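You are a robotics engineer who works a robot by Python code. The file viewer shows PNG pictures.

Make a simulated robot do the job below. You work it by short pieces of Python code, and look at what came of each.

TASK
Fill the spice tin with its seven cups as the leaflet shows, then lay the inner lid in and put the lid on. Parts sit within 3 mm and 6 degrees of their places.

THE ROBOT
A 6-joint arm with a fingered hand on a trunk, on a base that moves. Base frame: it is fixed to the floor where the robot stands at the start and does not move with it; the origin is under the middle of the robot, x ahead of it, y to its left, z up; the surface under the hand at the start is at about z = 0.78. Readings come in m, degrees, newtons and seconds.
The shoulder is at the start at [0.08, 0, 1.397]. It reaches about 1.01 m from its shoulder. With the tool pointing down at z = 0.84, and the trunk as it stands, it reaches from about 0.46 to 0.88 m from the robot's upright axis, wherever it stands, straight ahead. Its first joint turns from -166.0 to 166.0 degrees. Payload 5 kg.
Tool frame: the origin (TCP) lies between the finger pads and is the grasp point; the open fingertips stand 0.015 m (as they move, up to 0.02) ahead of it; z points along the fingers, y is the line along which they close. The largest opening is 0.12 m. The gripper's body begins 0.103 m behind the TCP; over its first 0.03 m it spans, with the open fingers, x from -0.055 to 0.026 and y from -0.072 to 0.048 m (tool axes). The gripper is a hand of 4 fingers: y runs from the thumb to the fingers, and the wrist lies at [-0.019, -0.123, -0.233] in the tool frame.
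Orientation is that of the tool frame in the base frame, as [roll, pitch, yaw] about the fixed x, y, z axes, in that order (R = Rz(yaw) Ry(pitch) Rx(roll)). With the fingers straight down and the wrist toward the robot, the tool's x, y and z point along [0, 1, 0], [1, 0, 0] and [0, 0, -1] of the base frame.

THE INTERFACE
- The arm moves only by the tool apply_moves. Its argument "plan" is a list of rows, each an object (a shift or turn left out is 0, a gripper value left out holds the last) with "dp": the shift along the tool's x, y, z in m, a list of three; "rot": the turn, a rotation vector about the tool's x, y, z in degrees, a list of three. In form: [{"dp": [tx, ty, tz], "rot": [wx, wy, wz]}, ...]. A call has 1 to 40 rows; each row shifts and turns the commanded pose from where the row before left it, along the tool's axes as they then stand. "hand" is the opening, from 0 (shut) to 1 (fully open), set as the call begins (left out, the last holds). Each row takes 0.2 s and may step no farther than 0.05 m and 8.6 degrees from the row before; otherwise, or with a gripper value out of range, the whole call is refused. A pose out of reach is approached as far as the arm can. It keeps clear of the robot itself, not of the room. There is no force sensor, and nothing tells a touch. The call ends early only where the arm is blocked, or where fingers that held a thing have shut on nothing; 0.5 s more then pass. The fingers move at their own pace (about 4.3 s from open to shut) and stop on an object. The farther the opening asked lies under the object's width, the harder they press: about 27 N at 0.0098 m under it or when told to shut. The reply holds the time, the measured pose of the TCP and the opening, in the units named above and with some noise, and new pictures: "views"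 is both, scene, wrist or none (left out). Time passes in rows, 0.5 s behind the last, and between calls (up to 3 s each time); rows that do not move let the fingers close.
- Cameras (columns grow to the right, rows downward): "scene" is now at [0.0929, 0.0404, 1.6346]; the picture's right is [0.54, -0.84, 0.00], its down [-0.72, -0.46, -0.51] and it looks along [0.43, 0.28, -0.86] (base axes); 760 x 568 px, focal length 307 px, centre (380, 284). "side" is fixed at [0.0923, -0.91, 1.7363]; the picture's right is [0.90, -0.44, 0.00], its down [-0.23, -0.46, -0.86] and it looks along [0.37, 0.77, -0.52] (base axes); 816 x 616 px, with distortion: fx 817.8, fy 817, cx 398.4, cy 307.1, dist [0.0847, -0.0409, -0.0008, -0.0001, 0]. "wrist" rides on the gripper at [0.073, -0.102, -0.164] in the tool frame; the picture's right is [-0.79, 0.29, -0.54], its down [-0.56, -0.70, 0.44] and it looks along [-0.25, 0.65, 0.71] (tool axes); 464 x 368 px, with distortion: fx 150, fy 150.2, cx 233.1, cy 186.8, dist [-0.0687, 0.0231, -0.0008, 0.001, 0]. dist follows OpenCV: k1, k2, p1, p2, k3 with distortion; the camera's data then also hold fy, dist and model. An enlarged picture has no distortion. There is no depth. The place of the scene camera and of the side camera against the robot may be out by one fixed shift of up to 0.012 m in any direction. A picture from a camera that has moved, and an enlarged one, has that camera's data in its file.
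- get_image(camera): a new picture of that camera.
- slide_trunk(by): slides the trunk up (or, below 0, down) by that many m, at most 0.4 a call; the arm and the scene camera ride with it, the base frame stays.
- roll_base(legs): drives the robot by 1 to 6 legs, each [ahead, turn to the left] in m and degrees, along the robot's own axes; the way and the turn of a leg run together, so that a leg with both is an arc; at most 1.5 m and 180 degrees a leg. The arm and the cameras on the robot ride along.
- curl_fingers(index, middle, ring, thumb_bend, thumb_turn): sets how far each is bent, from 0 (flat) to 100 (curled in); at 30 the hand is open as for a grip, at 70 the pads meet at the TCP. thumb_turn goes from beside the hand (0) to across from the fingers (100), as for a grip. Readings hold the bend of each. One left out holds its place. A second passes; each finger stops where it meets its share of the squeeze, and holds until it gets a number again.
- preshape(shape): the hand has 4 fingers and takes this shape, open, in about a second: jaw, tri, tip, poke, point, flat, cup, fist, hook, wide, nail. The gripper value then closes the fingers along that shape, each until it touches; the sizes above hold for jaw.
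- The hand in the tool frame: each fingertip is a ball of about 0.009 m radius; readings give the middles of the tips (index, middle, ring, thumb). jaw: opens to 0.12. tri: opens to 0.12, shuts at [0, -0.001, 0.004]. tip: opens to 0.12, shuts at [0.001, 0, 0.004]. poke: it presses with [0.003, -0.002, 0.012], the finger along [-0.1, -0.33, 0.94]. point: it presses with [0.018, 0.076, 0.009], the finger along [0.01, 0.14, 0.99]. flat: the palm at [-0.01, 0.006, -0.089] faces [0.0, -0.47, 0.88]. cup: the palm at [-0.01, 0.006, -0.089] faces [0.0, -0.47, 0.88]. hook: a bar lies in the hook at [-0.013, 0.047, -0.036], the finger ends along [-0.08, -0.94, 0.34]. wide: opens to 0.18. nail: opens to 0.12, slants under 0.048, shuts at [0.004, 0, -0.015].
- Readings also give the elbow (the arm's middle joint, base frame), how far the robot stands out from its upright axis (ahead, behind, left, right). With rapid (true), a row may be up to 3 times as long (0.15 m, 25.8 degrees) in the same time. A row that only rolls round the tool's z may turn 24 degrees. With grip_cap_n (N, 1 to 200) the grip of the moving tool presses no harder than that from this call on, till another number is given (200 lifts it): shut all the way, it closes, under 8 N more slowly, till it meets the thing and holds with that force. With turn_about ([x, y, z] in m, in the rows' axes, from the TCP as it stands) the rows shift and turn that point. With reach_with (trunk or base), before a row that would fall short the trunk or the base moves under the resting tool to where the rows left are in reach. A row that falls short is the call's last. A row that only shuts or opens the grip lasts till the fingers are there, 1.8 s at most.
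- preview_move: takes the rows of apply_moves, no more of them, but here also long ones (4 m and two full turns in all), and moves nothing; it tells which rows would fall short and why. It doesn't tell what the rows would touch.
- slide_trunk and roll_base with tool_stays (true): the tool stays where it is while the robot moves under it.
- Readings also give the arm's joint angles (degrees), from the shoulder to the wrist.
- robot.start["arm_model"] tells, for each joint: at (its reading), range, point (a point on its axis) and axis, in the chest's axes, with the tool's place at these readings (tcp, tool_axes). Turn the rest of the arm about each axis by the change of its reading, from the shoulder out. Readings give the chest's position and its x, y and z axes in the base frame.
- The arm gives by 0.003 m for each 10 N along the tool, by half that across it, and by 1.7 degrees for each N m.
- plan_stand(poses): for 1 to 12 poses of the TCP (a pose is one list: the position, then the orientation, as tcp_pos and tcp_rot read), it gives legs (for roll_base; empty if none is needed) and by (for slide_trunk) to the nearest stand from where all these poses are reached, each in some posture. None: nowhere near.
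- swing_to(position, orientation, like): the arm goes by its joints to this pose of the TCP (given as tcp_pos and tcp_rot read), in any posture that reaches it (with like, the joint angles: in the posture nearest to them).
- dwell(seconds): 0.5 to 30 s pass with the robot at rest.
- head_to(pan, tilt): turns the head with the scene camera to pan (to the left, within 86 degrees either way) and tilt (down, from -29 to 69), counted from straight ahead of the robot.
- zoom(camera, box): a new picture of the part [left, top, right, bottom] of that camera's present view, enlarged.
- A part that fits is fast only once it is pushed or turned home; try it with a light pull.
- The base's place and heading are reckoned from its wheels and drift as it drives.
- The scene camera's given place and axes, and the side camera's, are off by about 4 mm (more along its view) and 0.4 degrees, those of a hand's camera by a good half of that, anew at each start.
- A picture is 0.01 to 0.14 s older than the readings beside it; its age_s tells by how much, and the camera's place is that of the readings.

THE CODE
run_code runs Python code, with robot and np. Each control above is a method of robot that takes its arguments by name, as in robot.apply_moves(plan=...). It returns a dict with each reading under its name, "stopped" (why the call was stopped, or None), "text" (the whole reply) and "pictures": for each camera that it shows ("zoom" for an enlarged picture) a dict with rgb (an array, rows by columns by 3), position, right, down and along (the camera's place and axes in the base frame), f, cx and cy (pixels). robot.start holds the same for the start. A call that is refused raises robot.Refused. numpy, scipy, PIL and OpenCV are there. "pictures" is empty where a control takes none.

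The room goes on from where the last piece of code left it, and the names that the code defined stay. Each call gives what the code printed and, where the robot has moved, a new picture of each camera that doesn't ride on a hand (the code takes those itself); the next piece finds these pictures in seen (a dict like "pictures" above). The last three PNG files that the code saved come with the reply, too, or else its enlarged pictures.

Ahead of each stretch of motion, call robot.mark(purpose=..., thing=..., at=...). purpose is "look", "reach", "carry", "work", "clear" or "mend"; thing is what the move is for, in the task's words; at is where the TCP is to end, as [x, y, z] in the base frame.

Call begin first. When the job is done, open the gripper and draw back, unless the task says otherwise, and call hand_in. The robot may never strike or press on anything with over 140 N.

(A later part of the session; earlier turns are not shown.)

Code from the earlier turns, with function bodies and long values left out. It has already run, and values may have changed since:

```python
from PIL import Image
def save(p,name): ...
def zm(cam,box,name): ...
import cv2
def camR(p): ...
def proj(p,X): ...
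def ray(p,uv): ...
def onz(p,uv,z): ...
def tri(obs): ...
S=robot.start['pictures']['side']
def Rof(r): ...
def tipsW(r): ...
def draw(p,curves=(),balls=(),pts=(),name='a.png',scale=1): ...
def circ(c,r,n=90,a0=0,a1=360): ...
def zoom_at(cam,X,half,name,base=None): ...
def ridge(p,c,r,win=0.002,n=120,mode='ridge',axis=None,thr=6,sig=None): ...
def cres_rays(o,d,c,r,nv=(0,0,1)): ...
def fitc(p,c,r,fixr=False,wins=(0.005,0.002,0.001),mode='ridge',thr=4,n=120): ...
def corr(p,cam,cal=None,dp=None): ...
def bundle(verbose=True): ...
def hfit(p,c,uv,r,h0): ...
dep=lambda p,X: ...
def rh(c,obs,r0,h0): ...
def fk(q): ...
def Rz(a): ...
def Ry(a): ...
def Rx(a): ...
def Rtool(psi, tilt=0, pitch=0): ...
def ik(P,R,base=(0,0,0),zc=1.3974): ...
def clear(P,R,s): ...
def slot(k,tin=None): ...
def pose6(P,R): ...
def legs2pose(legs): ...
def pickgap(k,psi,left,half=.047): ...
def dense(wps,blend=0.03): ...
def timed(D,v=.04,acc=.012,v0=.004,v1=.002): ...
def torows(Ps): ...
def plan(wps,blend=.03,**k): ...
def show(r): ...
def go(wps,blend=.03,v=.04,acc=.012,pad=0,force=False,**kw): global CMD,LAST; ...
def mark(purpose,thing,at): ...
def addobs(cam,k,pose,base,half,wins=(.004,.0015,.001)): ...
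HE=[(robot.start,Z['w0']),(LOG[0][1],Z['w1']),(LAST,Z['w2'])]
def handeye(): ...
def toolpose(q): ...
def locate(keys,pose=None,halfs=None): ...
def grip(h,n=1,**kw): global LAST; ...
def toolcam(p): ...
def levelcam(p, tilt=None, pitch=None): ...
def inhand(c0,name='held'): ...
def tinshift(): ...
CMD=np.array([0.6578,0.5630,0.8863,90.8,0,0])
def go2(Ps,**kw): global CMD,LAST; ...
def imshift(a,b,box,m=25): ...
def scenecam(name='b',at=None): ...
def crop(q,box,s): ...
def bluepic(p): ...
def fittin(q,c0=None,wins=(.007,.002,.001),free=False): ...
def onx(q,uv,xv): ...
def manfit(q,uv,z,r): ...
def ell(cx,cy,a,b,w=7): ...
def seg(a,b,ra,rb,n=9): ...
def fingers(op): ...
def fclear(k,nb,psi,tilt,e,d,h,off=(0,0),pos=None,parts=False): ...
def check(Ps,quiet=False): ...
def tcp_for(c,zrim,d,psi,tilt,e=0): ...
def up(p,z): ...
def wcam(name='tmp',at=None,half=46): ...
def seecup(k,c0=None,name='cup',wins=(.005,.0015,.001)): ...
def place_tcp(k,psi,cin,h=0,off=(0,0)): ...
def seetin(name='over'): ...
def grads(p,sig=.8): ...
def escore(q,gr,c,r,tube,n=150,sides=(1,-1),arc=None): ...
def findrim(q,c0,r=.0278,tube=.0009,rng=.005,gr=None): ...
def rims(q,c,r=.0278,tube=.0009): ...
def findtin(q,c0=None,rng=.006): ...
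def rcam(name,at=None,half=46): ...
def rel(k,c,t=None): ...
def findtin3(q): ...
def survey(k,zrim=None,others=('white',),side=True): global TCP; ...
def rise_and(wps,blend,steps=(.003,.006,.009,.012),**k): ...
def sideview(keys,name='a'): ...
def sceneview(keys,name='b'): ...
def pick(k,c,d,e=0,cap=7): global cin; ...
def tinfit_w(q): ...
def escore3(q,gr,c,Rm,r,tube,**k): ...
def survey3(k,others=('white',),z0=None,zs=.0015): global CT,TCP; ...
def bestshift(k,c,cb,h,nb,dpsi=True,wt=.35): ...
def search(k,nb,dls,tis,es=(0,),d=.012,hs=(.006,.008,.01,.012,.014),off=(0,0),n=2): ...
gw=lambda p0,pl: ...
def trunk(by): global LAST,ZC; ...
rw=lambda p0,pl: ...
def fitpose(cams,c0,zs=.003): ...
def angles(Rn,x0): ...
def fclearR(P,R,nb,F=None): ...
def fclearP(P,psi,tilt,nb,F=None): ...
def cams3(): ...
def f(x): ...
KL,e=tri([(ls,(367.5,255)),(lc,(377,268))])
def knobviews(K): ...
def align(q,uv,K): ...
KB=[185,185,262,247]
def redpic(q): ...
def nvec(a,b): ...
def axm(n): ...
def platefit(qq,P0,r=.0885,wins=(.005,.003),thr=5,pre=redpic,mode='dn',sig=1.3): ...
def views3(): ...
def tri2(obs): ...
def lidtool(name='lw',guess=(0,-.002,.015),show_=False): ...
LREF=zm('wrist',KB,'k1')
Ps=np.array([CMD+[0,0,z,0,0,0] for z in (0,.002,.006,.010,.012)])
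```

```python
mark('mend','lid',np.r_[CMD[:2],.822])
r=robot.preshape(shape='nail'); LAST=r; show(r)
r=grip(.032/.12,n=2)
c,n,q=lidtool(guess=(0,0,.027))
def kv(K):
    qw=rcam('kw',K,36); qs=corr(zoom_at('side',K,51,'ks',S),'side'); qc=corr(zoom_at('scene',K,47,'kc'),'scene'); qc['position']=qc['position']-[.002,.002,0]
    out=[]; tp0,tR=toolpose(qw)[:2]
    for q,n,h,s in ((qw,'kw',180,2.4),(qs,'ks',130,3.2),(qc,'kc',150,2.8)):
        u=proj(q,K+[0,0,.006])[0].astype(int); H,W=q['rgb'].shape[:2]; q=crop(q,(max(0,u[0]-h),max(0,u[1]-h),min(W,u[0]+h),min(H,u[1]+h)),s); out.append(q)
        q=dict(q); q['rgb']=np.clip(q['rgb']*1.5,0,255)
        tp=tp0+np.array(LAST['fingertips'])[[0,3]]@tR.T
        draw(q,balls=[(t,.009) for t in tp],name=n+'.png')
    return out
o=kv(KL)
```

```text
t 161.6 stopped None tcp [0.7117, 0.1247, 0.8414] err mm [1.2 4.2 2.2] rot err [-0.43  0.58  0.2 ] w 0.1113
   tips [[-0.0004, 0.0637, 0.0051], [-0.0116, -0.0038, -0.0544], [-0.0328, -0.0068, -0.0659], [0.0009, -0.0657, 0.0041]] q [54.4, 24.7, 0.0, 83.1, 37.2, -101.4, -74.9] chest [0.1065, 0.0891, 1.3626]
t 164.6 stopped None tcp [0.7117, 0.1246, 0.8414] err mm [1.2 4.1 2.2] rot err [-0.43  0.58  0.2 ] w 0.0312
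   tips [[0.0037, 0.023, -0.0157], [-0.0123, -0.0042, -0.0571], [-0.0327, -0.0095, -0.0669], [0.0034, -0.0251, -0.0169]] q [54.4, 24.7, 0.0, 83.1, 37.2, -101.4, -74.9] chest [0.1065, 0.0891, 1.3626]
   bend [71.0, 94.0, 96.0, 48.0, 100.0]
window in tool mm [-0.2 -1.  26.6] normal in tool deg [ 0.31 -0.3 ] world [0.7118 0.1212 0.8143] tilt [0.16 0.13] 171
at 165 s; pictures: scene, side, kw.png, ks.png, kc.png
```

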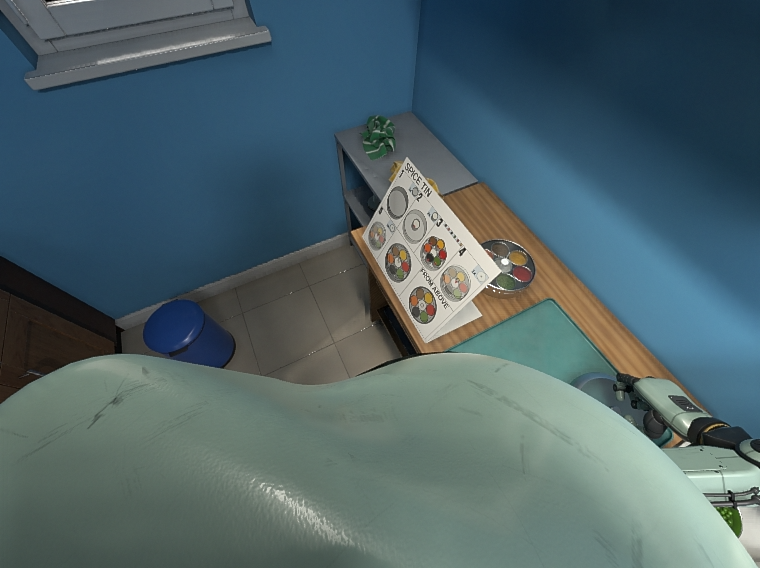

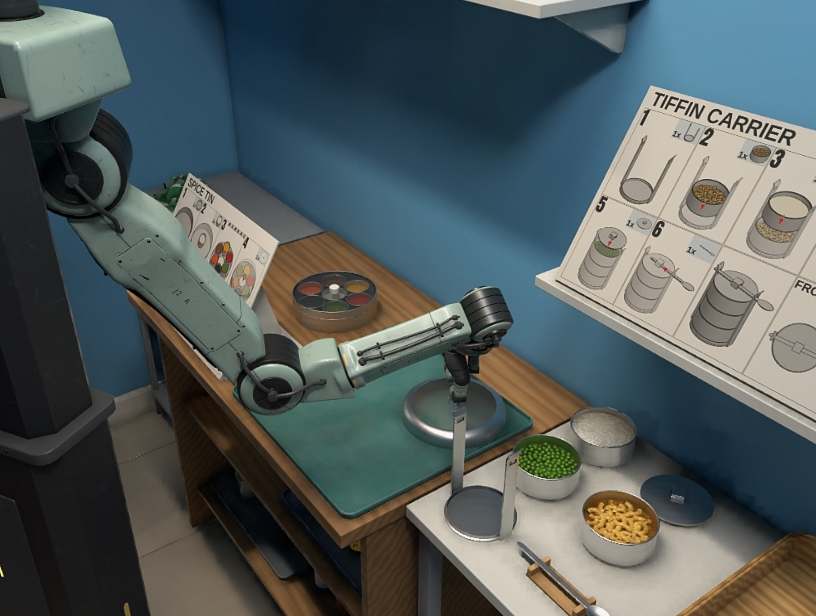

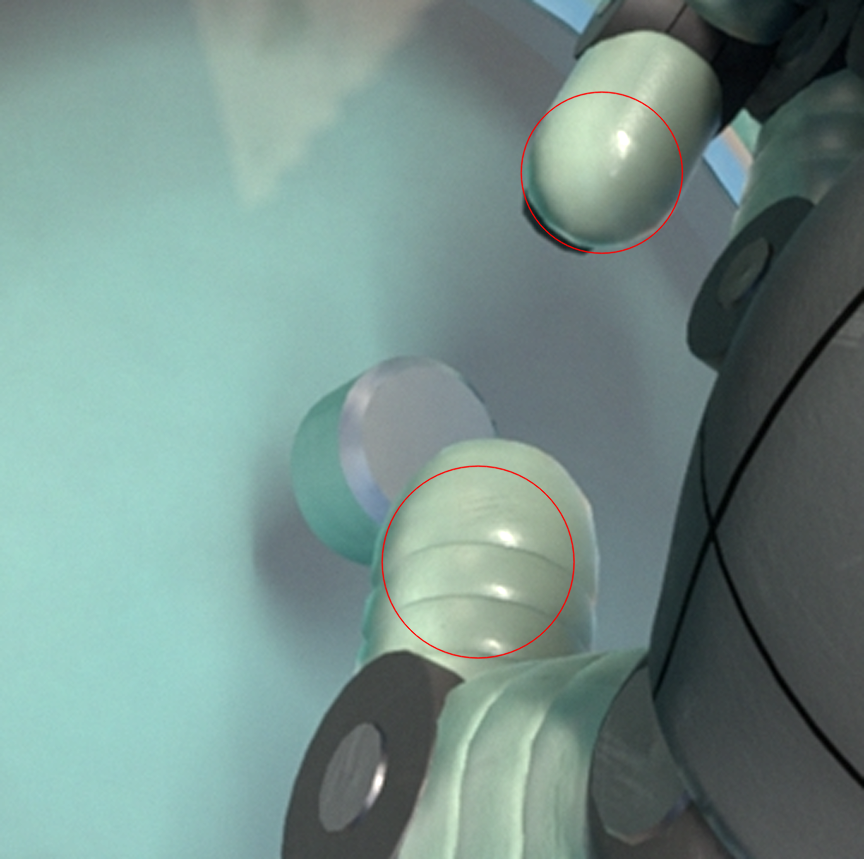

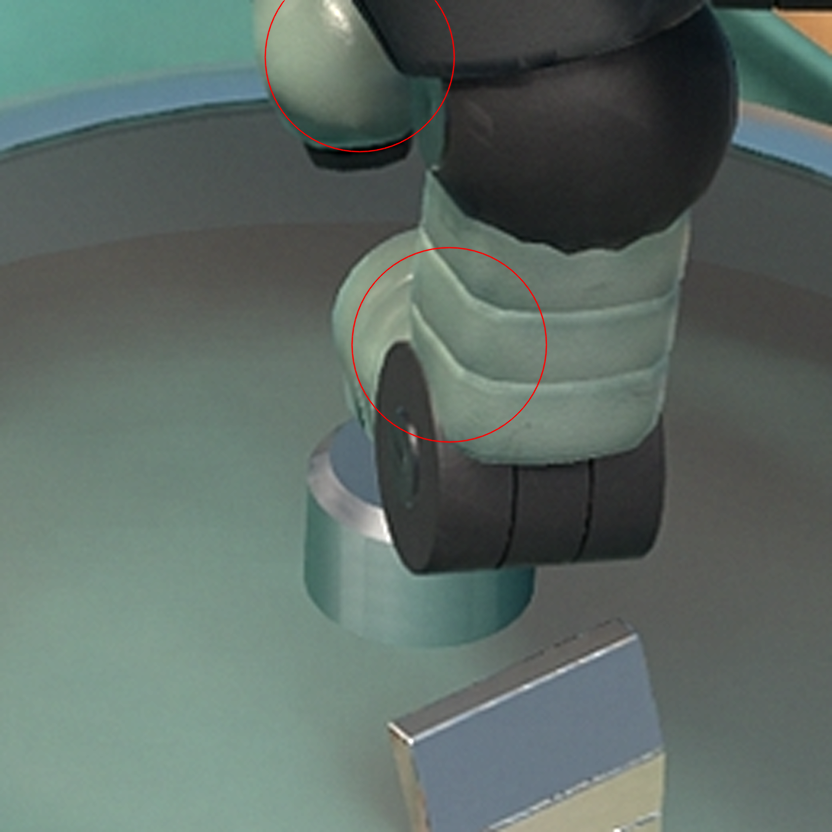

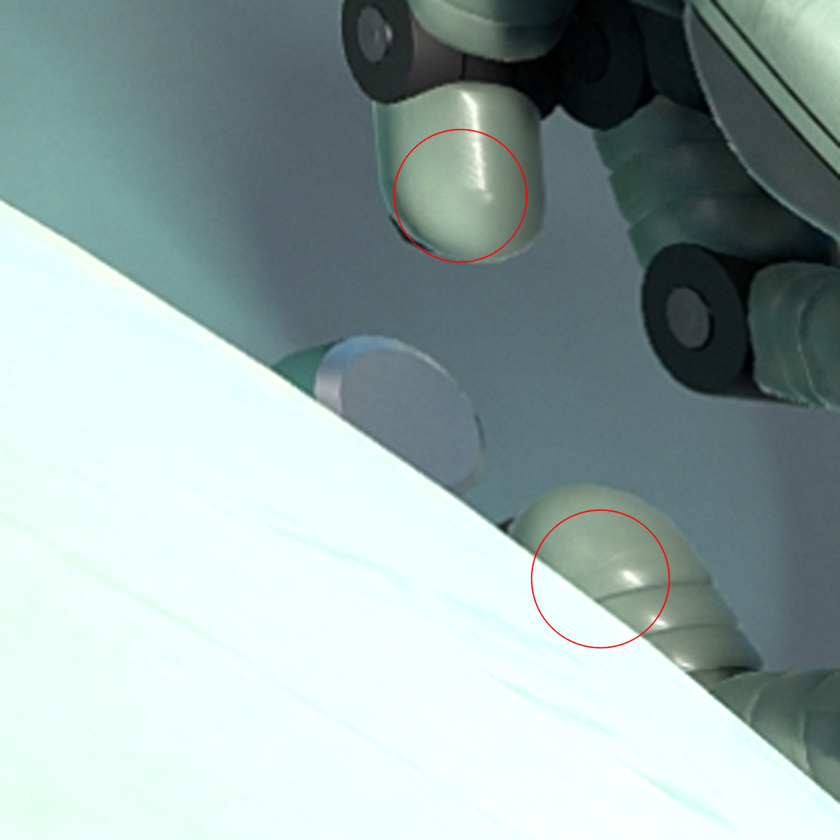

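```python
for r_,_ in HE:
    t=np.array(r_['fingertips']); d=np.linalg.norm(t[0]-t[3])
    print(r_['t'],'w %.1f d %.1f diff %.1f'%(r_['grip_width']*1000,d*1000,(d-r_['grip_width'])*1000),np.round(t[0]*1000,1),np.round(t[3]*1000,1),'mid z %.0f'%(t[1][2]*1000),r_['bend'])
```

```text
0.0 w 119.7 d 137.3 diff 17.6 [ 8.4 68.2  3.7] [  0.2 -68.8   2.1] mid z 5 [30.0, 30.0, 30.0, 30.0, 97.0]
3.8 w 72.4 d 90.9 diff 18.5 [-0.3 45.3  5.8] [  0.1 -45.6   4.1] mid z -55 [45.0, 93.0, 95.0, 46.0, 100.0]
14.0 w 72.4 d 90.9 diff 18.5 [-0.3 45.3  5.8] [  0.1 -45.6   4.1] mid z -55 [45.0, 93.0, 95.0, 46.0, 100.0]
15.2 w 72.4 d 90.9 diff 18.5 [-0.3 45.3  5.8] [  0.1 -45.6   4.1] mid z -55 [45.0, 93.0, 95.0, 46.0, 100.0]
16.9 w 48.5 d 68.5 diff 20.0 [ 0.7 33.2  5.7] [ -0.5 -35.3   3.7] mid z -62 [53.0, 96.0, 98.0, 53.0, 100.0]
21.1 w 26.6 d 44.3 diff 17.7 [ 0.4 20.8  3.9] [  0.8 -23.5   2.4] mid z -57 [61.0, 94.0, 95.0, 61.0, 100.0]
24.9 w 71.2 d 90.4 diff 19.2 [-0.1 45.6  5.1] [ -0.5 -44.8   3.6] mid z -56 [45.0, 93.0, 95.0, 48.0, 100.0]
26.7 w 51.3 d 70.2 diff 18.9 [ 0.3 35.1  4.9] [ -0.1 -35.1   4. ] mid z -63 [52.0, 97.0, 99.0, 53.0, 100.0]
28.2 w 51.4 d 69.8 diff 18.4 [ 0.3 34.1  5.6] [  0.4 -35.7   3.6] mid z -70 [52.0, 100.0, 100.0, 53.0, 100.0]
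31.5 w 52.4 d 72.2 diff 19.8 [ 0.2 35.1  5.2] [  1.  -37.1   2.9] mid z -67 [52.0, 99.0, 100.0, 52.0, 100.0]
32.8 w 58.8 d 78.9 diff 20.1 [ 0.4 38.7  4.4] [  1.4 -40.2   4. ] mid z -60 [49.0, 95.0, 97.0, 50.0, 100.0]
36.0 w 71.0 d 90.4 diff 19.4 [-0.7 44.8  5.2] [ -0.7 -45.6   3.9] mid z -56 [45.0, 93.0, 95.0, 47.0, 100.0]
37.1 w 71.0 d 90.4 diff 19.4 [-0.7 44.8  5.2] [ -0.7 -45.6   3.9] mid z -56 [45.0, 93.0, 95.0, 47.0, 100.0]
38.8 w 49.9 d 70.1 diff 20.2 [ 0.3 34.6  5.3] [  0.  -35.5   3.2] mid z -63 [52.0, 97.0, 99.0, 53.0, 100.0]
42.7 w 49.7 d 71.5 diff 21.8 [-0.6 35.4  4.6] [ -1.6 -36.1   3.9] mid z -70 [52.0, 100.0, 100.0, 53.0, 100.0]
44.5 w 50.8 d 70.8 diff 20.0 [ 0.  33.9  5.2] [  0.7 -36.9   3. ] mid z -70 [52.0, 100.0, 100.0, 52.0, 100.0]
45.4 w 51.3 d 70.8 diff 19.5 [ 0.  33.9  5.2] [  1.8 -36.9   3.5] mid z -70 [52.0, 100.0, 100.0, 52.0, 100.0]
46.5 w 57.6 d 78.5 diff 20.9 [-1.3 37.9  5.1] [ -0.7 -40.6   3.9] mid z -70 [50.0, 100.0, 100.0, 51.0, 100.0]
52.2 w 58.3 d 78.2 diff 19.9 [-0.4 38.6  4.1] [  0.6 -39.6   3.9] mid z -55 [50.0, 93.0, 95.0, 51.0, 100.0]
54.0 w 67.5 d 87.3 diff 19.8 [ 0.2 43.   5. ] [  0.3 -44.3   3.4] mid z -55 [47.0, 93.0, 95.0, 48.0, 100.0]
55.5 w 50.7 d 70.2 diff 19.5 [-0.3 33.7  4.3] [ -0.6 -36.5   3.8] mid z -62 [53.0, 96.0, 98.0, 53.0, 100.0]
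60.1 w 49.6 d 69.6 diff 20.0 [-0.4 33.4  4.9] [  0.4 -36.2   4.2] mid z -69 [53.0, 100.0, 100.0, 53.0, 100.0]
61.9 w 49.5 d 69.6 diff 20.1 [-0.4 33.4  4.9] [  0.4 -36.2   4.2] mid z -69 [53.0, 100.0, 100.0, 53.0, 100.0]
63.0 w 49.5 d 69.6 diff 20.1 [-0.4 33.4  4.9] [  0.4 -36.2   4.2] mid z -69 [53.0, 100.0, 100.0, 53.0, 100.0]
64.5 w 57.6 d 77.5 diff 19.9 [ 0.3 38.5  4.8] [  0.  -39.    4.1] mid z -58 [50.0, 94.0, 96.0, 51.0, 100.0]
69.5 w 57.6 d 77.5 diff 19.9 [ 0.3 38.5  4.8] [  0.  -39.    4.1] mid z -55 [50.0, 93.0, 95.0, 51.0, 100.0]
71.0 w 69.6 d 87.8 diff 18.2 [ 0.8 43.3  4.9] [ -0.1 -44.5   4.1] mid z -55 [46.0, 93.0, 95.0, 47.0, 100.0]
72.5 w 50.6 d 71.2 diff 20.6 [-0.2 34.2  4.4] [  0.7 -37.    3.9] mid z -61 [52.0, 96.0, 98.0, 53.0, 100.0]
78.0 w 50.8 d 71.3 diff 20.5 [-0.2 34.2  4.4] [ -0.6 -37.1   3.7] mid z -69 [53.0, 100.0, 100.0, 53.0, 100.0]
80.3 w 50.1 d 70.8 diff 20.7 [-0.2 34.2  4.4] [ -0.4 -36.6   4.1] mid z -69 [52.0, 100.0, 100.0, 53.0, 100.0]
81.6 w 58.6 d 77.7 diff 19.1 [-0.2 37.8  5.3] [ -0.5 -39.9   4. ] mid z -62 [50.0, 96.0, 98.0, 51.0, 100.0]
87.5 w 58.4 d 76.8 diff 18.4 [-0.2 37.8  5.3] [ -0.1 -39.    4. ] mid z -56 [50.0, 93.0, 95.0, 52.0, 100.0]
88.9 w 67.9 d 86.1 diff 18.2 [-0.3 42.6  5.2] [ -0.6 -43.5   4.4] mid z -56 [47.0, 93.0, 95.0, 47.0, 100.0]
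90.4 w 51.1 d 69.9 diff 18.8 [ 0.  33.9  5.7] [ -0.1 -36.    3.8] mid z -62 [53.0, 96.0, 98.0, 53.0, 100.0]
95.2 w 50.4 d 69.9 diff 19.5 [ 0.  33.9  5.7] [ -0.1 -36.    3.8] mid z -69 [53.0, 100.0, 100.0, 53.0, 100.0]
96.8 w 50.4 d 69.9 diff 19.5 [ 0.  33.9  5.7] [ -0.1 -36.    3.8] mid z -69 [53.0, 100.0, 100.0, 53.0, 100.0]
97.9 w 50.4 d 69.9 diff 19.5 [ 0.  33.9  5.7] [ -0.1 -36.    3.8] mid z -69 [53.0, 100.0, 100.0, 53.0, 100.0]
99.4 w 57.1 d 75.7 diff 18.6 [-0.6 36.6  4.9] [  0.4 -39.1   3.4] mid z -57 [50.0, 94.0, 96.0, 51.0, 100.0]
103.9 w 57.2 d 75.7 diff 18.5 [-0.6 36.6  4.9] [  0.4 -39.1   3.4] mid z -57 [50.0, 93.0, 95.0, 51.0, 100.0]
105.6 w 67.8 d 87.0 diff 19.2 [ 0.3 43.3  5.3] [ -0.2 -43.7   3.7] mid z -57 [47.0, 93.0, 95.0, 48.0, 100.0]
107.1 w 51.5 d 70.7 diff 19.2 [ 0.1 34.2  5. ] [ -0.6 -36.5   3.4] mid z -61 [53.0, 97.0, 98.0, 52.0, 100.0]
108.1 w 50.9 d 69.2 diff 18.3 [-0.2 32.7  4.9] [ -0.6 -36.5   3.4] mid z -70 [53.0, 100.0, 100.0, 53.0, 100.0]
114.4 w 50.7 d 69.0 diff 18.3 [-0.2 32.7  4.9] [  1.2 -36.3   2.8] mid z -70 [53.0, 100.0, 100.0, 53.0, 100.0]
116.0 w 50.4 d 68.7 diff 18.3 [-0.2 32.7  4.9] [ -0.8 -36.    3. ] mid z -70 [53.0, 100.0, 100.0, 53.0, 100.0]
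117.2 w 50.4 d 68.9 diff 18.5 [-0.2 32.7  4.9] [  0.3 -36.2   2.5] mid z -70 [53.0, 100.0, 100.0, 53.0, 100.0]
117.8 w 50.5 d 68.8 diff 18.3 [-0.2 32.7  4.9] [  1.3 -36.    2.7] mid z -70 [53.0, 100.0, 100.0, 53.0, 100.0]
119.1 w 55.6 d 74.8 diff 19.2 [ 0.1 37.   5.8] [  0.6 -37.8   4. ] mid z -58 [51.0, 94.0, 97.0, 52.0, 100.0]
123.3 w 55.7 d 74.8 diff 19.1 [ 0.1 37.   5.8] [  0.6 -37.8   4. ] mid z -55 [51.0, 93.0, 95.0, 51.0, 100.0]
125.0 w 67.1 d 87.6 diff 20.5 [-0.1 43.2  4.7] [ -0.5 -44.4   3.7] mid z -55 [47.0, 93.0, 95.0, 48.0, 100.0]
126.5 w 49.6 d 69.2 diff 19.6 [-0.3 33.5  4.2] [  0.5 -35.7   3.7] mid z -62 [53.0, 96.0, 98.0, 54.0, 100.0]
130.6 w 48.9 d 69.2 diff 20.3 [-0.3 33.5  4.2] [  0.5 -35.7   3.7] mid z -69 [53.0, 100.0, 100.0, 54.0, 100.0]
132.5 w 48.9 d 69.2 diff 20.3 [-0.3 33.5  4.2] [  0.5 -35.7   3.7] mid z -69 [53.0, 100.0, 100.0, 54.0, 100.0]
133.6 w 48.9 d 69.2 diff 20.3 [-0.3 33.5  4.2] [  0.5 -35.7   3.7] mid z -69 [53.0, 100.0, 100.0, 54.0, 100.0]
134.9 w 55.1 d 73.9 diff 18.8 [ 0.  36.3  5.3] [ -0.1 -37.6   4.5] mid z -59 [51.0, 95.0, 97.0, 52.0, 100.0]
138.1 w 55.0 d 73.9 diff 18.9 [ 0.  36.3  5.3] [ -0.1 -37.6   4.5] mid z -56 [51.0, 93.0, 95.0, 52.0, 100.0]
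139.7 w 32.6 d 50.9 diff 18.3 [ 1.4 23.7  5.1] [  0.7 -27.2   3. ] mid z -55 [59.0, 93.0, 95.0, 58.0, 100.0]
140.5 w 32.9 d 49.2 diff 16.3 [ 1.4 23.7  5.1] [  0.2 -25.4   3.2] mid z -55 [59.0, 93.0, 95.0, 59.0, 100.0]
142.4 w 15.5 d 36.4 diff 20.9 [ 2.7 12.9  5.9] [  0.  -23.3   3.4] mid z -62 [66.0, 96.0, 98.0, 62.0, 100.0]
143.3 w 15.0 d 36.3 diff 21.3 [ 2.7 12.8  5.3] [  0.  -23.3   3.4] mid z -68 [66.0, 100.0, 100.0, 62.0, 100.0]
147.7 w 12.6 d 35.1 diff 22.5 [ 1.9 13.4  6.1] [  1.2 -21.6   3.8] mid z -70 [65.0, 100.0, 100.0, 63.0, 100.0]
148.6 w 12.6 d 34.9 diff 22.3 [ 3.2 13.4  5.8] [ -0.5 -21.3   4.3] mid z -70 [65.0, 100.0, 100.0, 63.0, 100.0]
149.9 w 13.9 d 34.1 diff 20.2 [ 1.7 12.7  5.1] [ -0.5 -21.3   4.3] mid z -70 [65.0, 100.0, 100.0, 62.0, 100.0]
151.6 w 34.8 d 52.3 diff 17.5 [ 0.7 26.1  4.2] [  0.6 -26.2   4. ] mid z -57 [58.0, 94.0, 95.0, 59.0, 100.0]
156.1 w 34.4 d 52.3 diff 17.9 [ 0.7 26.1  4.2] [  0.6 -26.2   4. ] mid z -56 [58.0, 93.0, 95.0, 59.0, 100.0]
157.2 w 34.4 d 52.3 diff 17.9 [ 0.7 26.1  4.2] [  0.6 -26.2   4. ] mid z -56 [58.0, 93.0, 95.0, 59.0, 100.0]
157.7 w 34.4 d 52.3 diff 17.9 [ 0.7 26.1  4.2] [  0.6 -26.2   4. ] mid z -56 [58.0, 93.0, 95.0, 59.0, 100.0]
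159.2 w 18.8 d 36.7 diff 17.9 [ 2.1 16.3  5.1] [  0.4 -20.3   3.6] mid z -61 [64.0, 96.0, 98.0, 63.0, 100.0]
160.7 w 3.8 d 24.0 diff 20.2 [ 1.6 11.3  4.7] [  0.3 -12.6   3. ] mid z -54 [68.0, 93.0, 95.0, 69.0, 100.0]
164.6 w 31.2 d 48.1 diff 16.9 [  3.7  23.  -15.7] [  3.4 -25.1 -16.9] mid z -57 [71.0, 94.0, 96.0, 48.0, 100.0]
at 165 s; pictures: none, as the robot has not moved
```

```python
R=Rtool(*CMD[3:]); dx=R@np.array([-.0036,0,0])
Ps=np.array([CMD+np.r_[dx*a,0,0,0]+[0,0,-z,0,0,0] for a,z in ((0,0),(.4,.004),(.85,.012),(1,.021),(1,.028),(1,.032),(1,.0345))])
r=go2(Ps)
c,n,q=lidtool(guess=(.0035,-.001,-.007))
o=kv(KL)
```

```text
rows 6 q2min 24 q4max 83 q6min -101 Dmax 0.631 net clearance forearm,hand [0.0492 0.0661] [6 6]
t 166.1 stopped None tcp [0.7161, 0.1241, 0.807] err mm [2.2 4.8 2.3] rot err [-0.33  0.55  0.2 ] w 0.0325
   tips [[0.0037, 0.0248, -0.0153], [-0.0115, -0.0041, -0.0544], [-0.0327, -0.0073, -0.0658], [0.0028, -0.026, -0.0159]] q [54.5, 24.5, 0.0, 77.5, 36.8, -96.8, -78.4] chest [0.1062, 0.0891, 1.3627]
window in tool mm [ 3.6 -1.5 -7.3] normal in tool deg [ 0.47 -0.33] world [0.7132 0.12   0.8144] tilt [-0.1  0.1] 164
at 166 s; pictures: scene, side, kw.png, ks.png, kc.png
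```

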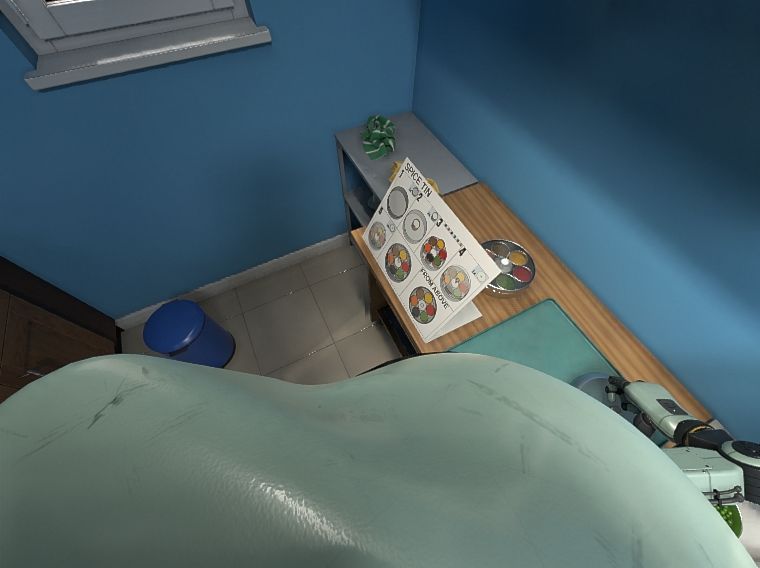

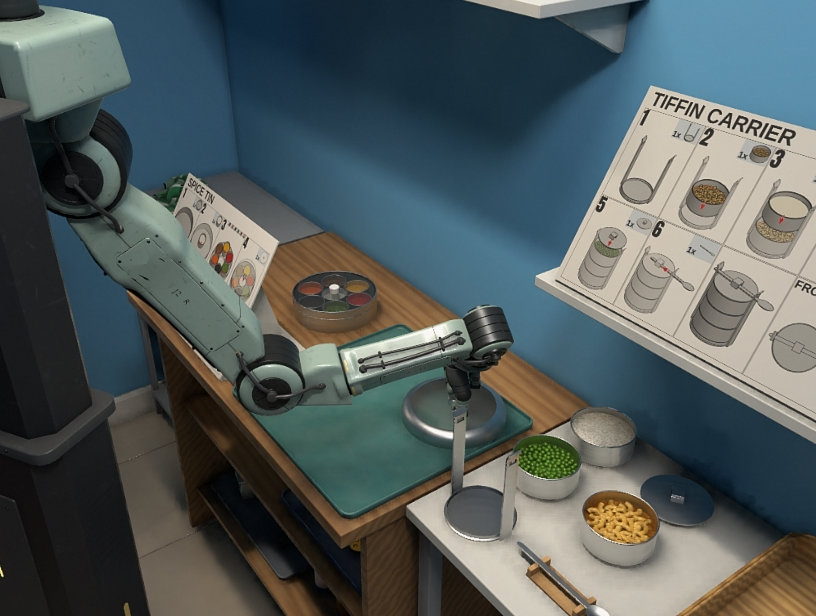

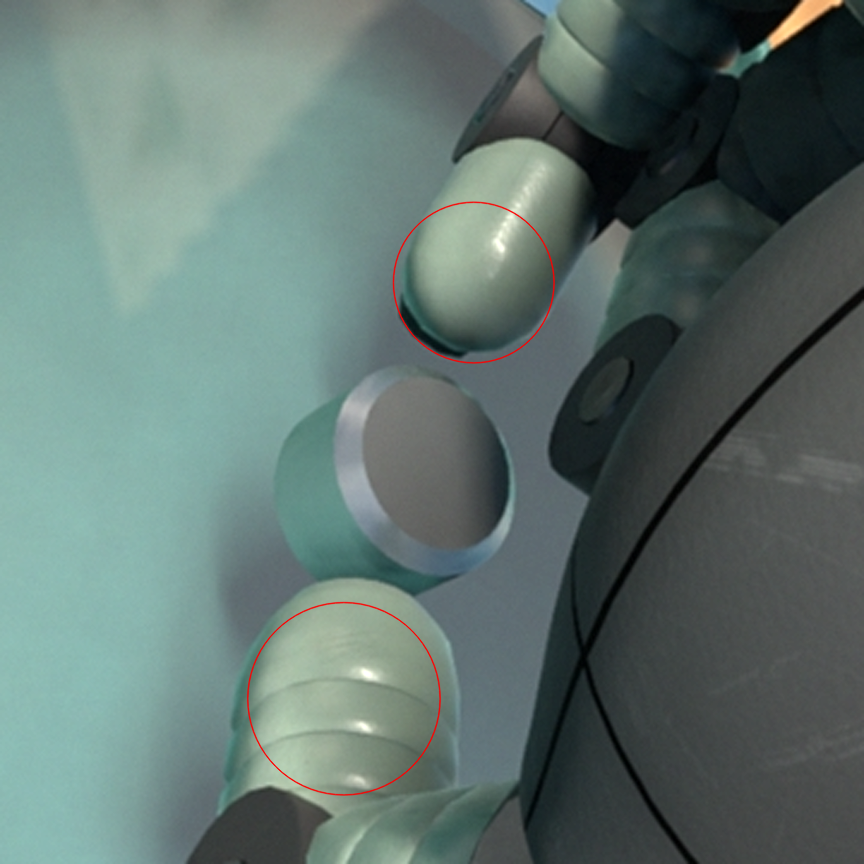

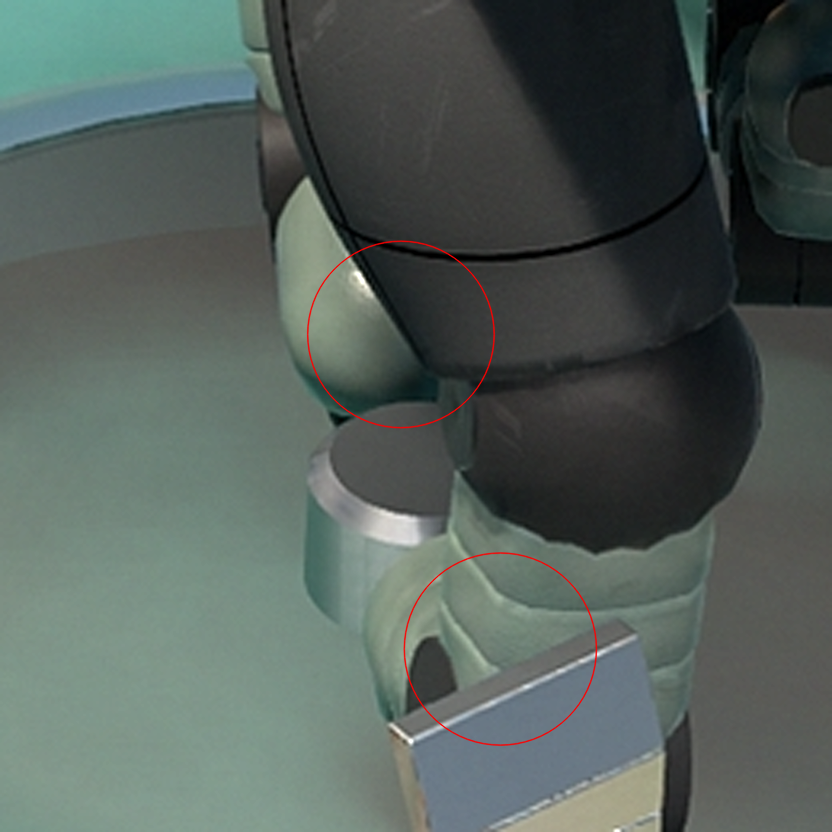

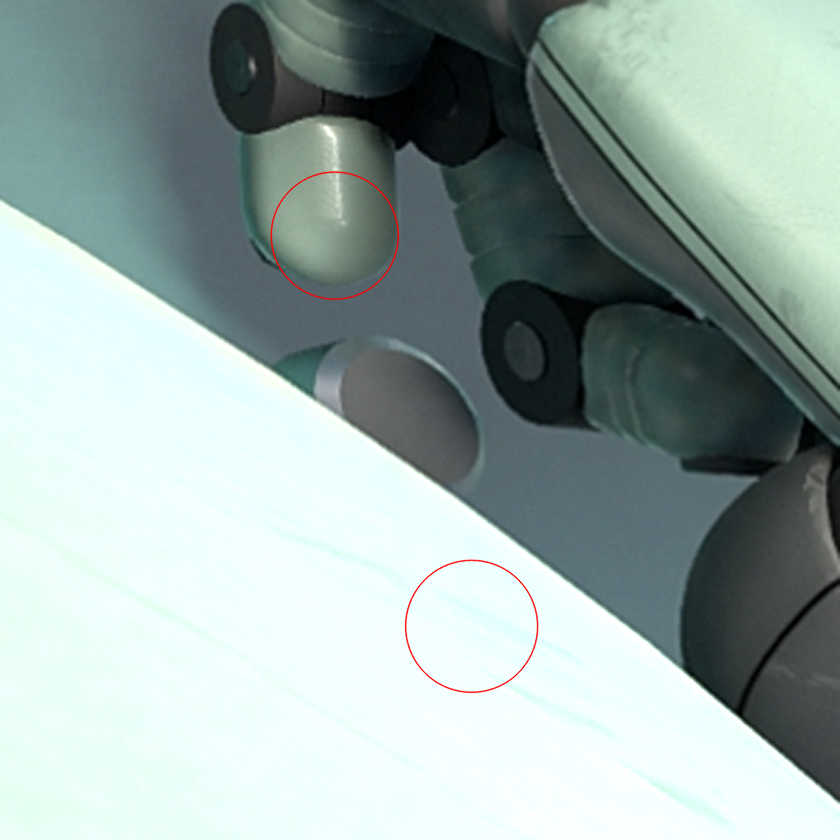

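```python
print('knob top',tri2([(o[0],(436,462)),(o[2],(409,417)),(o[1],(420,459))]),'index',tri2([(o[0],(477,280)),(o[2],(333,222)),(o[1],(378,335))]))
NB=[190,180,267,242]
N0=zm('wrist',NB,'n0')
r=go2(np.array([CMD,CMD+[0,0,-.0015,0,0,0],CMD+[0,0,-.0025,0,0,0]]))
c,n,q=lidtool(guess=(.0035,-.001,-.008))
N1=zm('wrist',NB,'n1')
o=kv(KL)
Image.fromarray(cv2.resize(np.hstack([N0['rgb'],N1['rgb']]).astype(np.uint8),None,fx=1.6,fy=1.6,interpolation=cv2.INTER_CUBIC)).save('nn.png')
```

```text
knob top [0.7124 0.1212 0.8269] index [0.722  0.1459 0.8222]
  rows 2 q2min 24 q4max 78 q6min -97 Dmax 0.632 net clearance forearm,hand [0.0476 0.0654] [2 2]
t 167.0 stopped None tcp [0.716, 0.1241, 0.8065] err mm [2.1 4.8 4.3] rot err [-0.27  0.42  0.2 ] w 0.0327
   tips [[0.004, 0.0255, -0.0163], [-0.0115, -0.0041, -0.0544], [-0.0327, -0.0073, -0.0658], [0.0028, -0.026, -0.0159]] q [54.5, 24.5, 0.0, 77.4, 36.9, -96.7, -78.5] chest [0.1057, 0.0895, 1.3619]
window in tool mm [ 3.5 -1.5 -8. ] normal in tool deg [ 0.47 -0.13] world [0.7117 0.1197 0.8144] tilt [-0.01  0.27] 164
at 167 s; pictures: scene, side, ks.png, kc.png, nn.png
```

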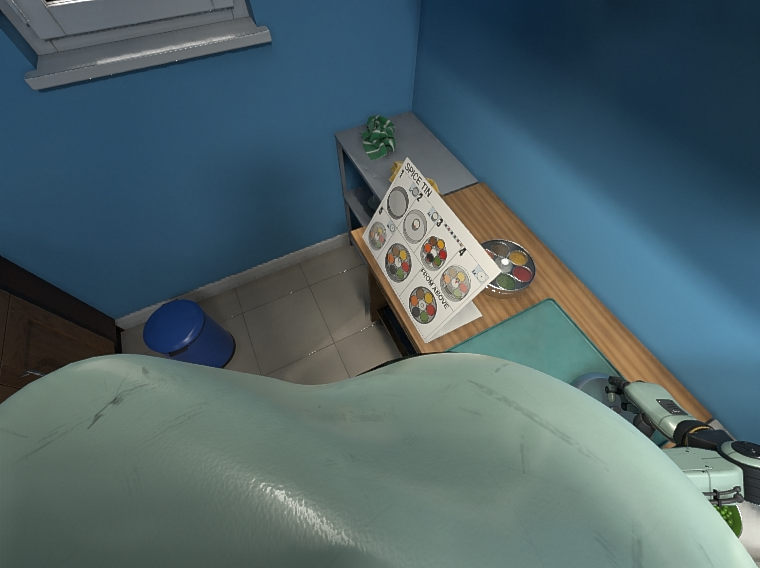

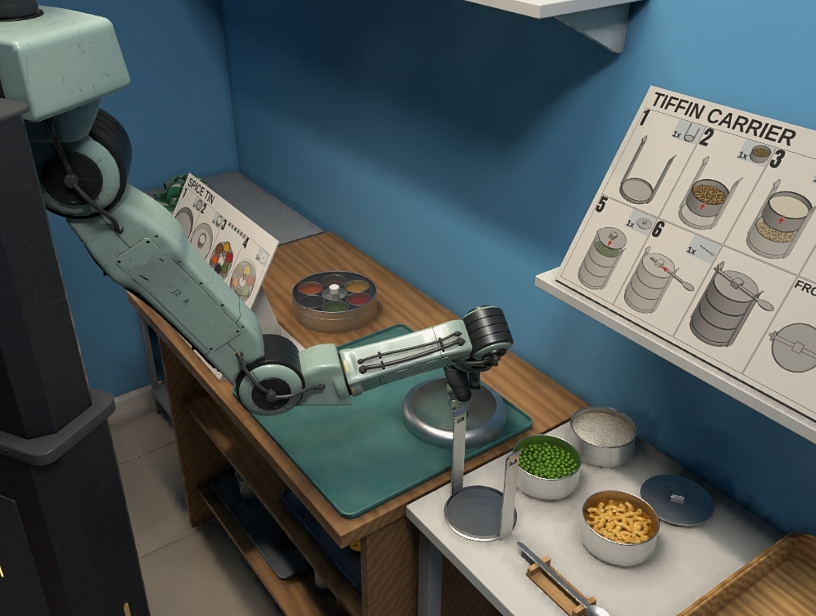

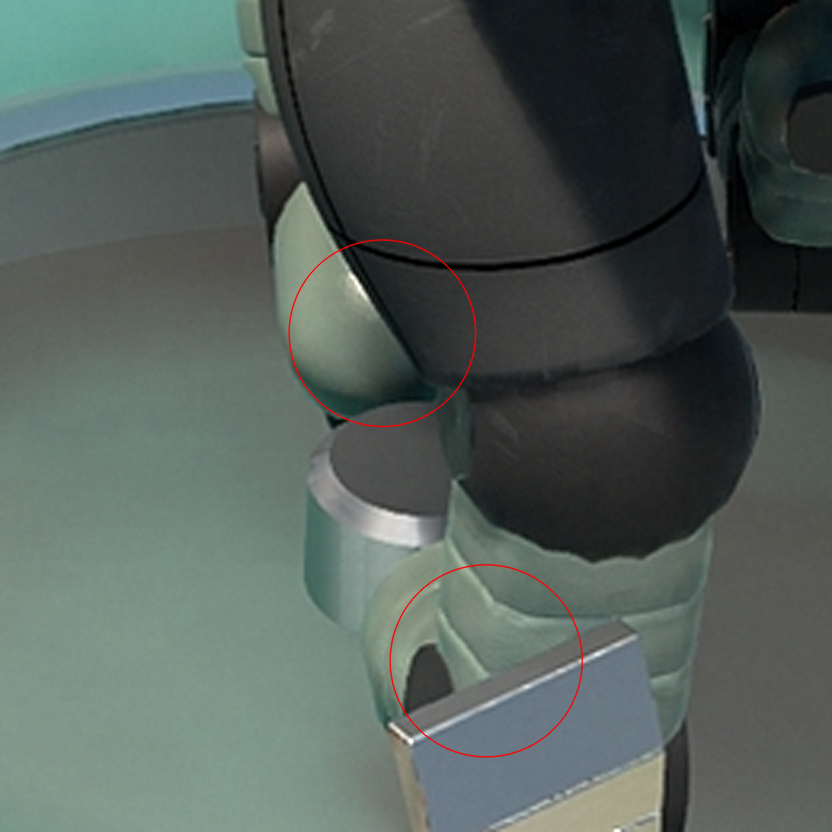

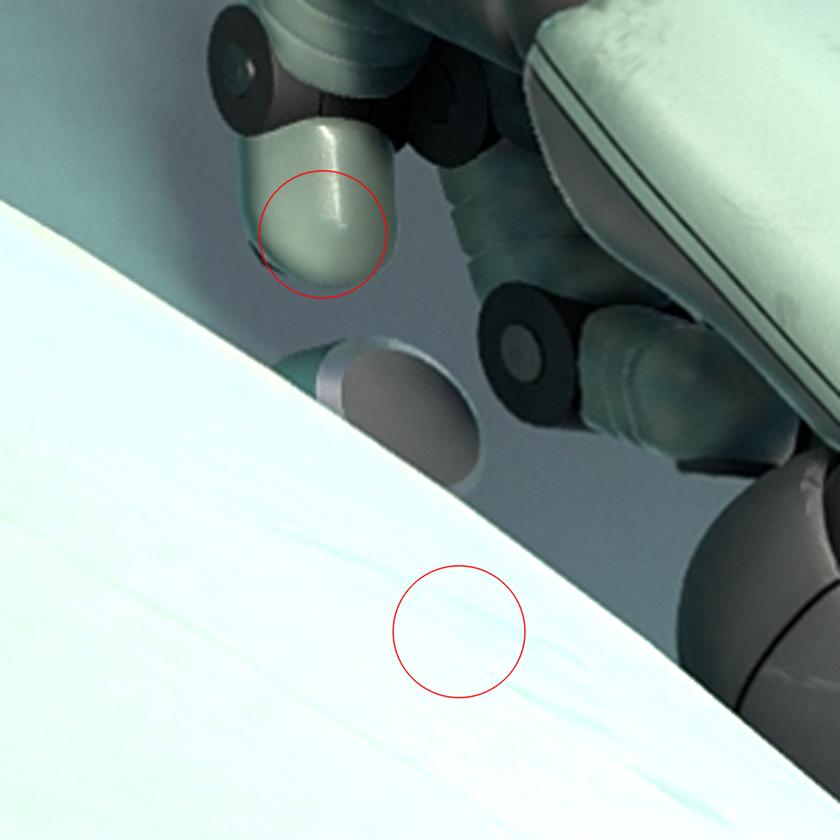

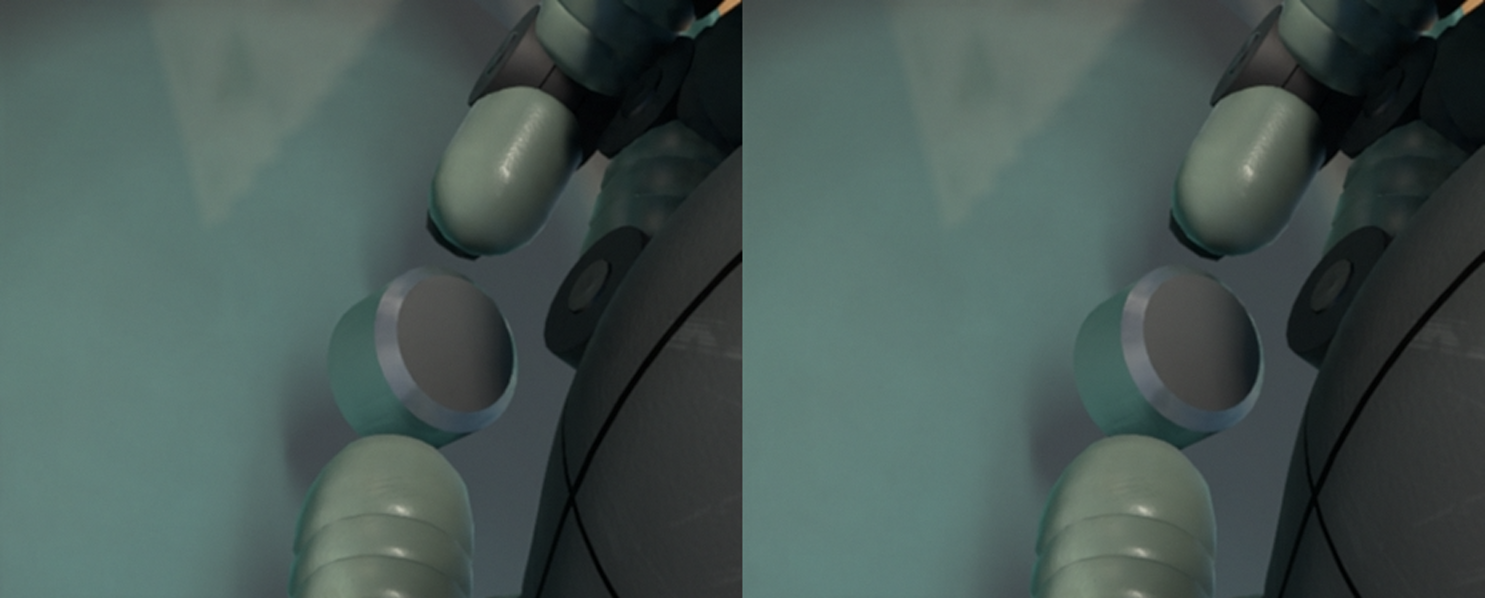

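```python
r=grip(0,grip_cap_n=7)
c,n,q=lidtool(guess=(.0035,-.001,-.008))
N2=zm('wrist',NB,'n2')
o=kv(KL)
```

```text
t 168.7 stopped None tcp [0.7154, 0.1225, 0.806] err mm [1.5 3.2 3.8] rot err [-0.21  0.29  0.  ] w 0.0182
   tips [[0.0052, 0.0158, -0.0172], [-0.0105, -0.0045, -0.0629], [-0.0321, -0.0081, -0.0722], [0.0022, -0.0201, -0.0173]] q [54.6, 24.5, 0.0, 77.3, 36.8, -96.7, -78.6] chest [0.1057, 0.0894, 1.3619]
   bend [73.0, 97.0, 99.0, 48.0, 100.0]
window in tool mm [ 3.7 -1.5 -8.5] normal in tool deg [ 0.27 -0.04] world [0.7124 0.1199 0.814 ] tilt [0.18 0.29] 170
at 169 s; pictures: scene, side, kw.png, ks.png, kc.png
```

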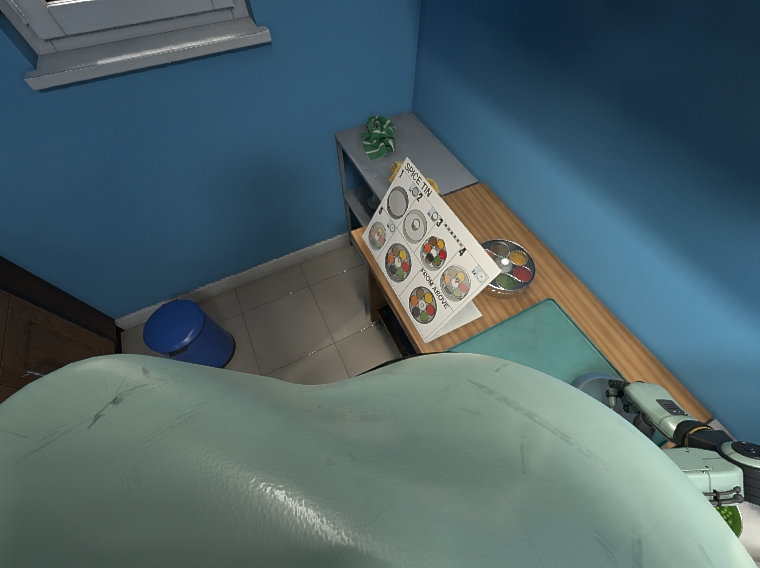

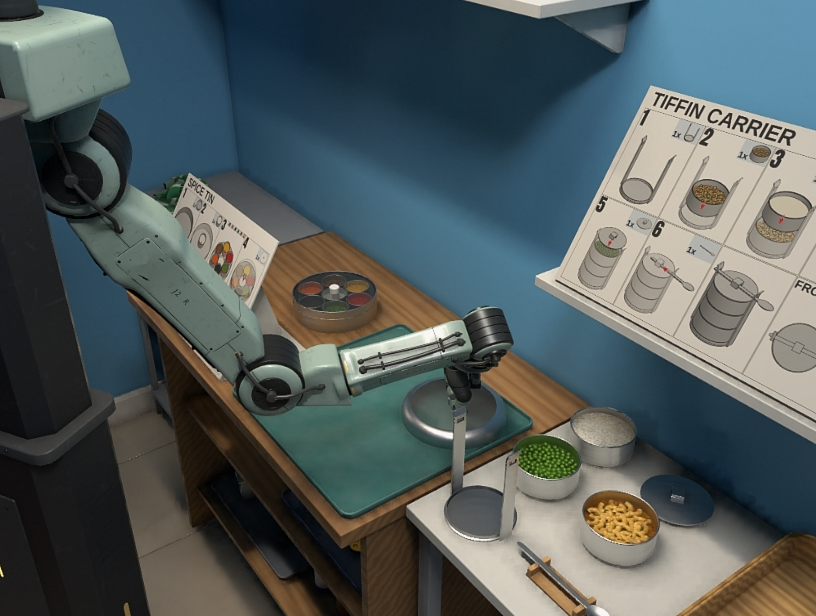

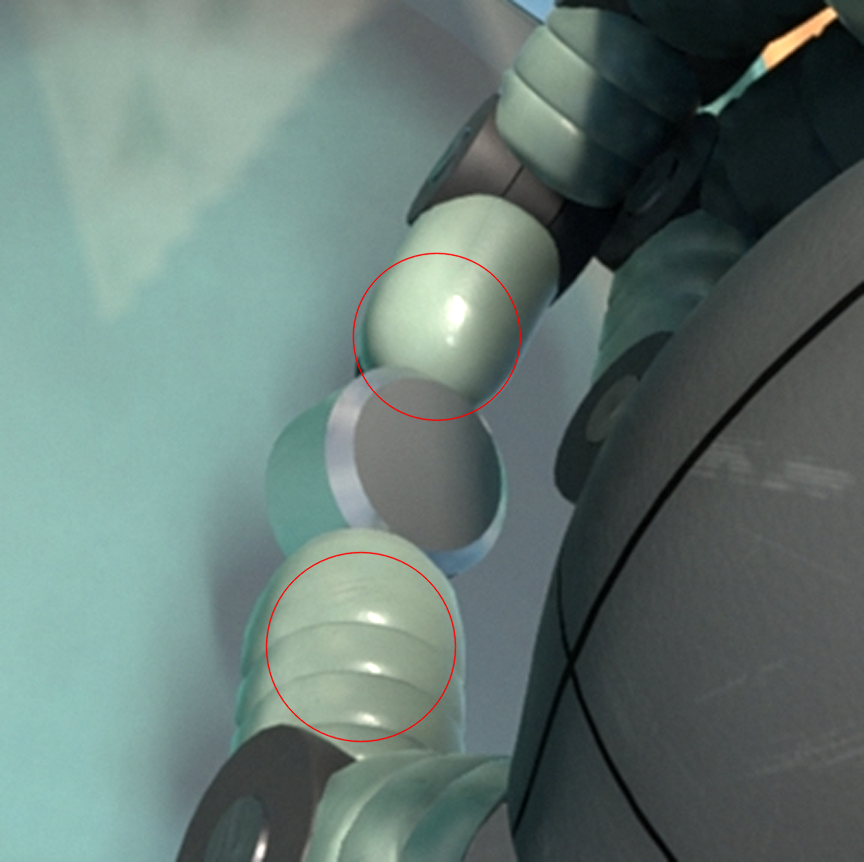

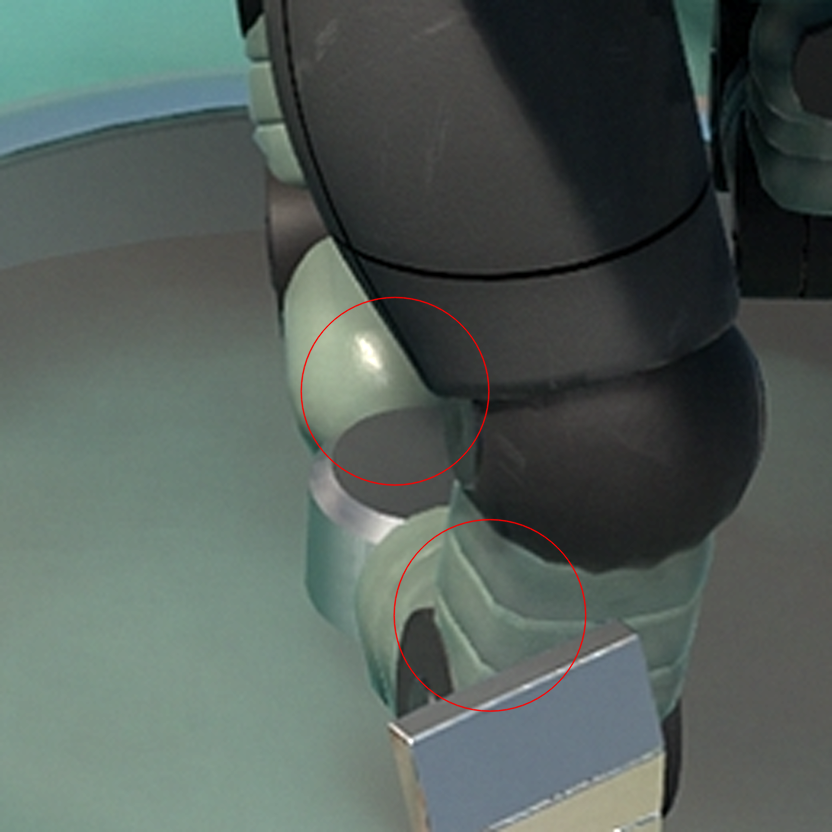

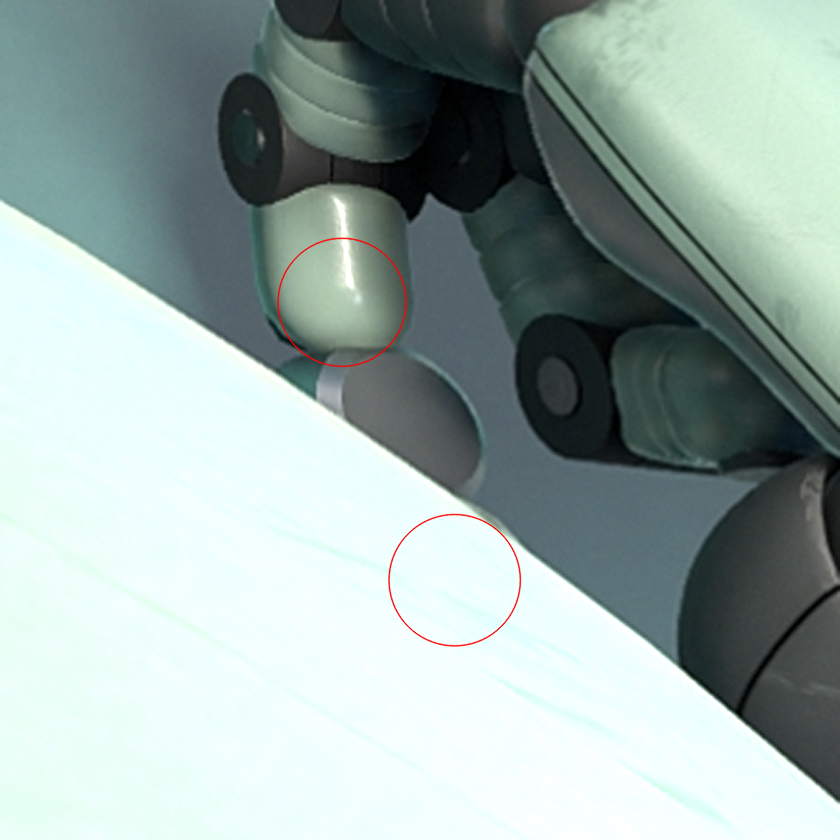

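```python
mark('carry','lid',[.662,.566,.842])
Ps=np.array([CMD+[0,0,z,0,0,0] for z in (0,.002,.0045,.007,.008)])
r=go2(Ps)
c,n,q=lidtool(guess=(.0035,-.001,-.007),show_=True)
N3=zm('wrist',NB,'n3')
print(imshift(N2,N3,(205,185,325,250),m=12))
Image.fromarray(cv2.resize(np.hstack([N2['rgb'],N3['rgb']]).astype(np.uint8),None,fx=1.6,fy=1.6,interpolation=cv2.INTER_CUBIC)).save('nn.png')
qs=zoom_at('side',KL,51,'a',S)
```

```text
rows 4 q2min 24 q4max 79 q6min -97 Dmax 0.632 net clearance forearm,hand [0.0476 0.0654] [0 0]
t 169.8 stopped None tcp [0.7144, 0.1237, 0.8105] err mm [0.5 4.4 0.3] rot err [-0.33  0.55  0.2 ] w 0.0162
   tips [[0.0049, 0.0164, -0.0148], [-0.0108, -0.0027, -0.0693], [-0.0328, -0.0056, -0.0778], [0.0022, -0.0201, -0.0173]] q [54.5, 24.4, 0.0, 78.4, 36.8, -97.4, -78.0] chest [0.1067, 0.0882, 1.3625]
window in tool mm [ 3.8 -1.6 -7.2] normal in tool deg [0.88 1.47] world [0.7103 0.121  0.8187] tilt [0.13 1.98] 162
(np.float64(-3.33), np.float64(0.33), 0.98)
at 170 s; pictures: scene, side, n3.png, nn.png, a.png
```

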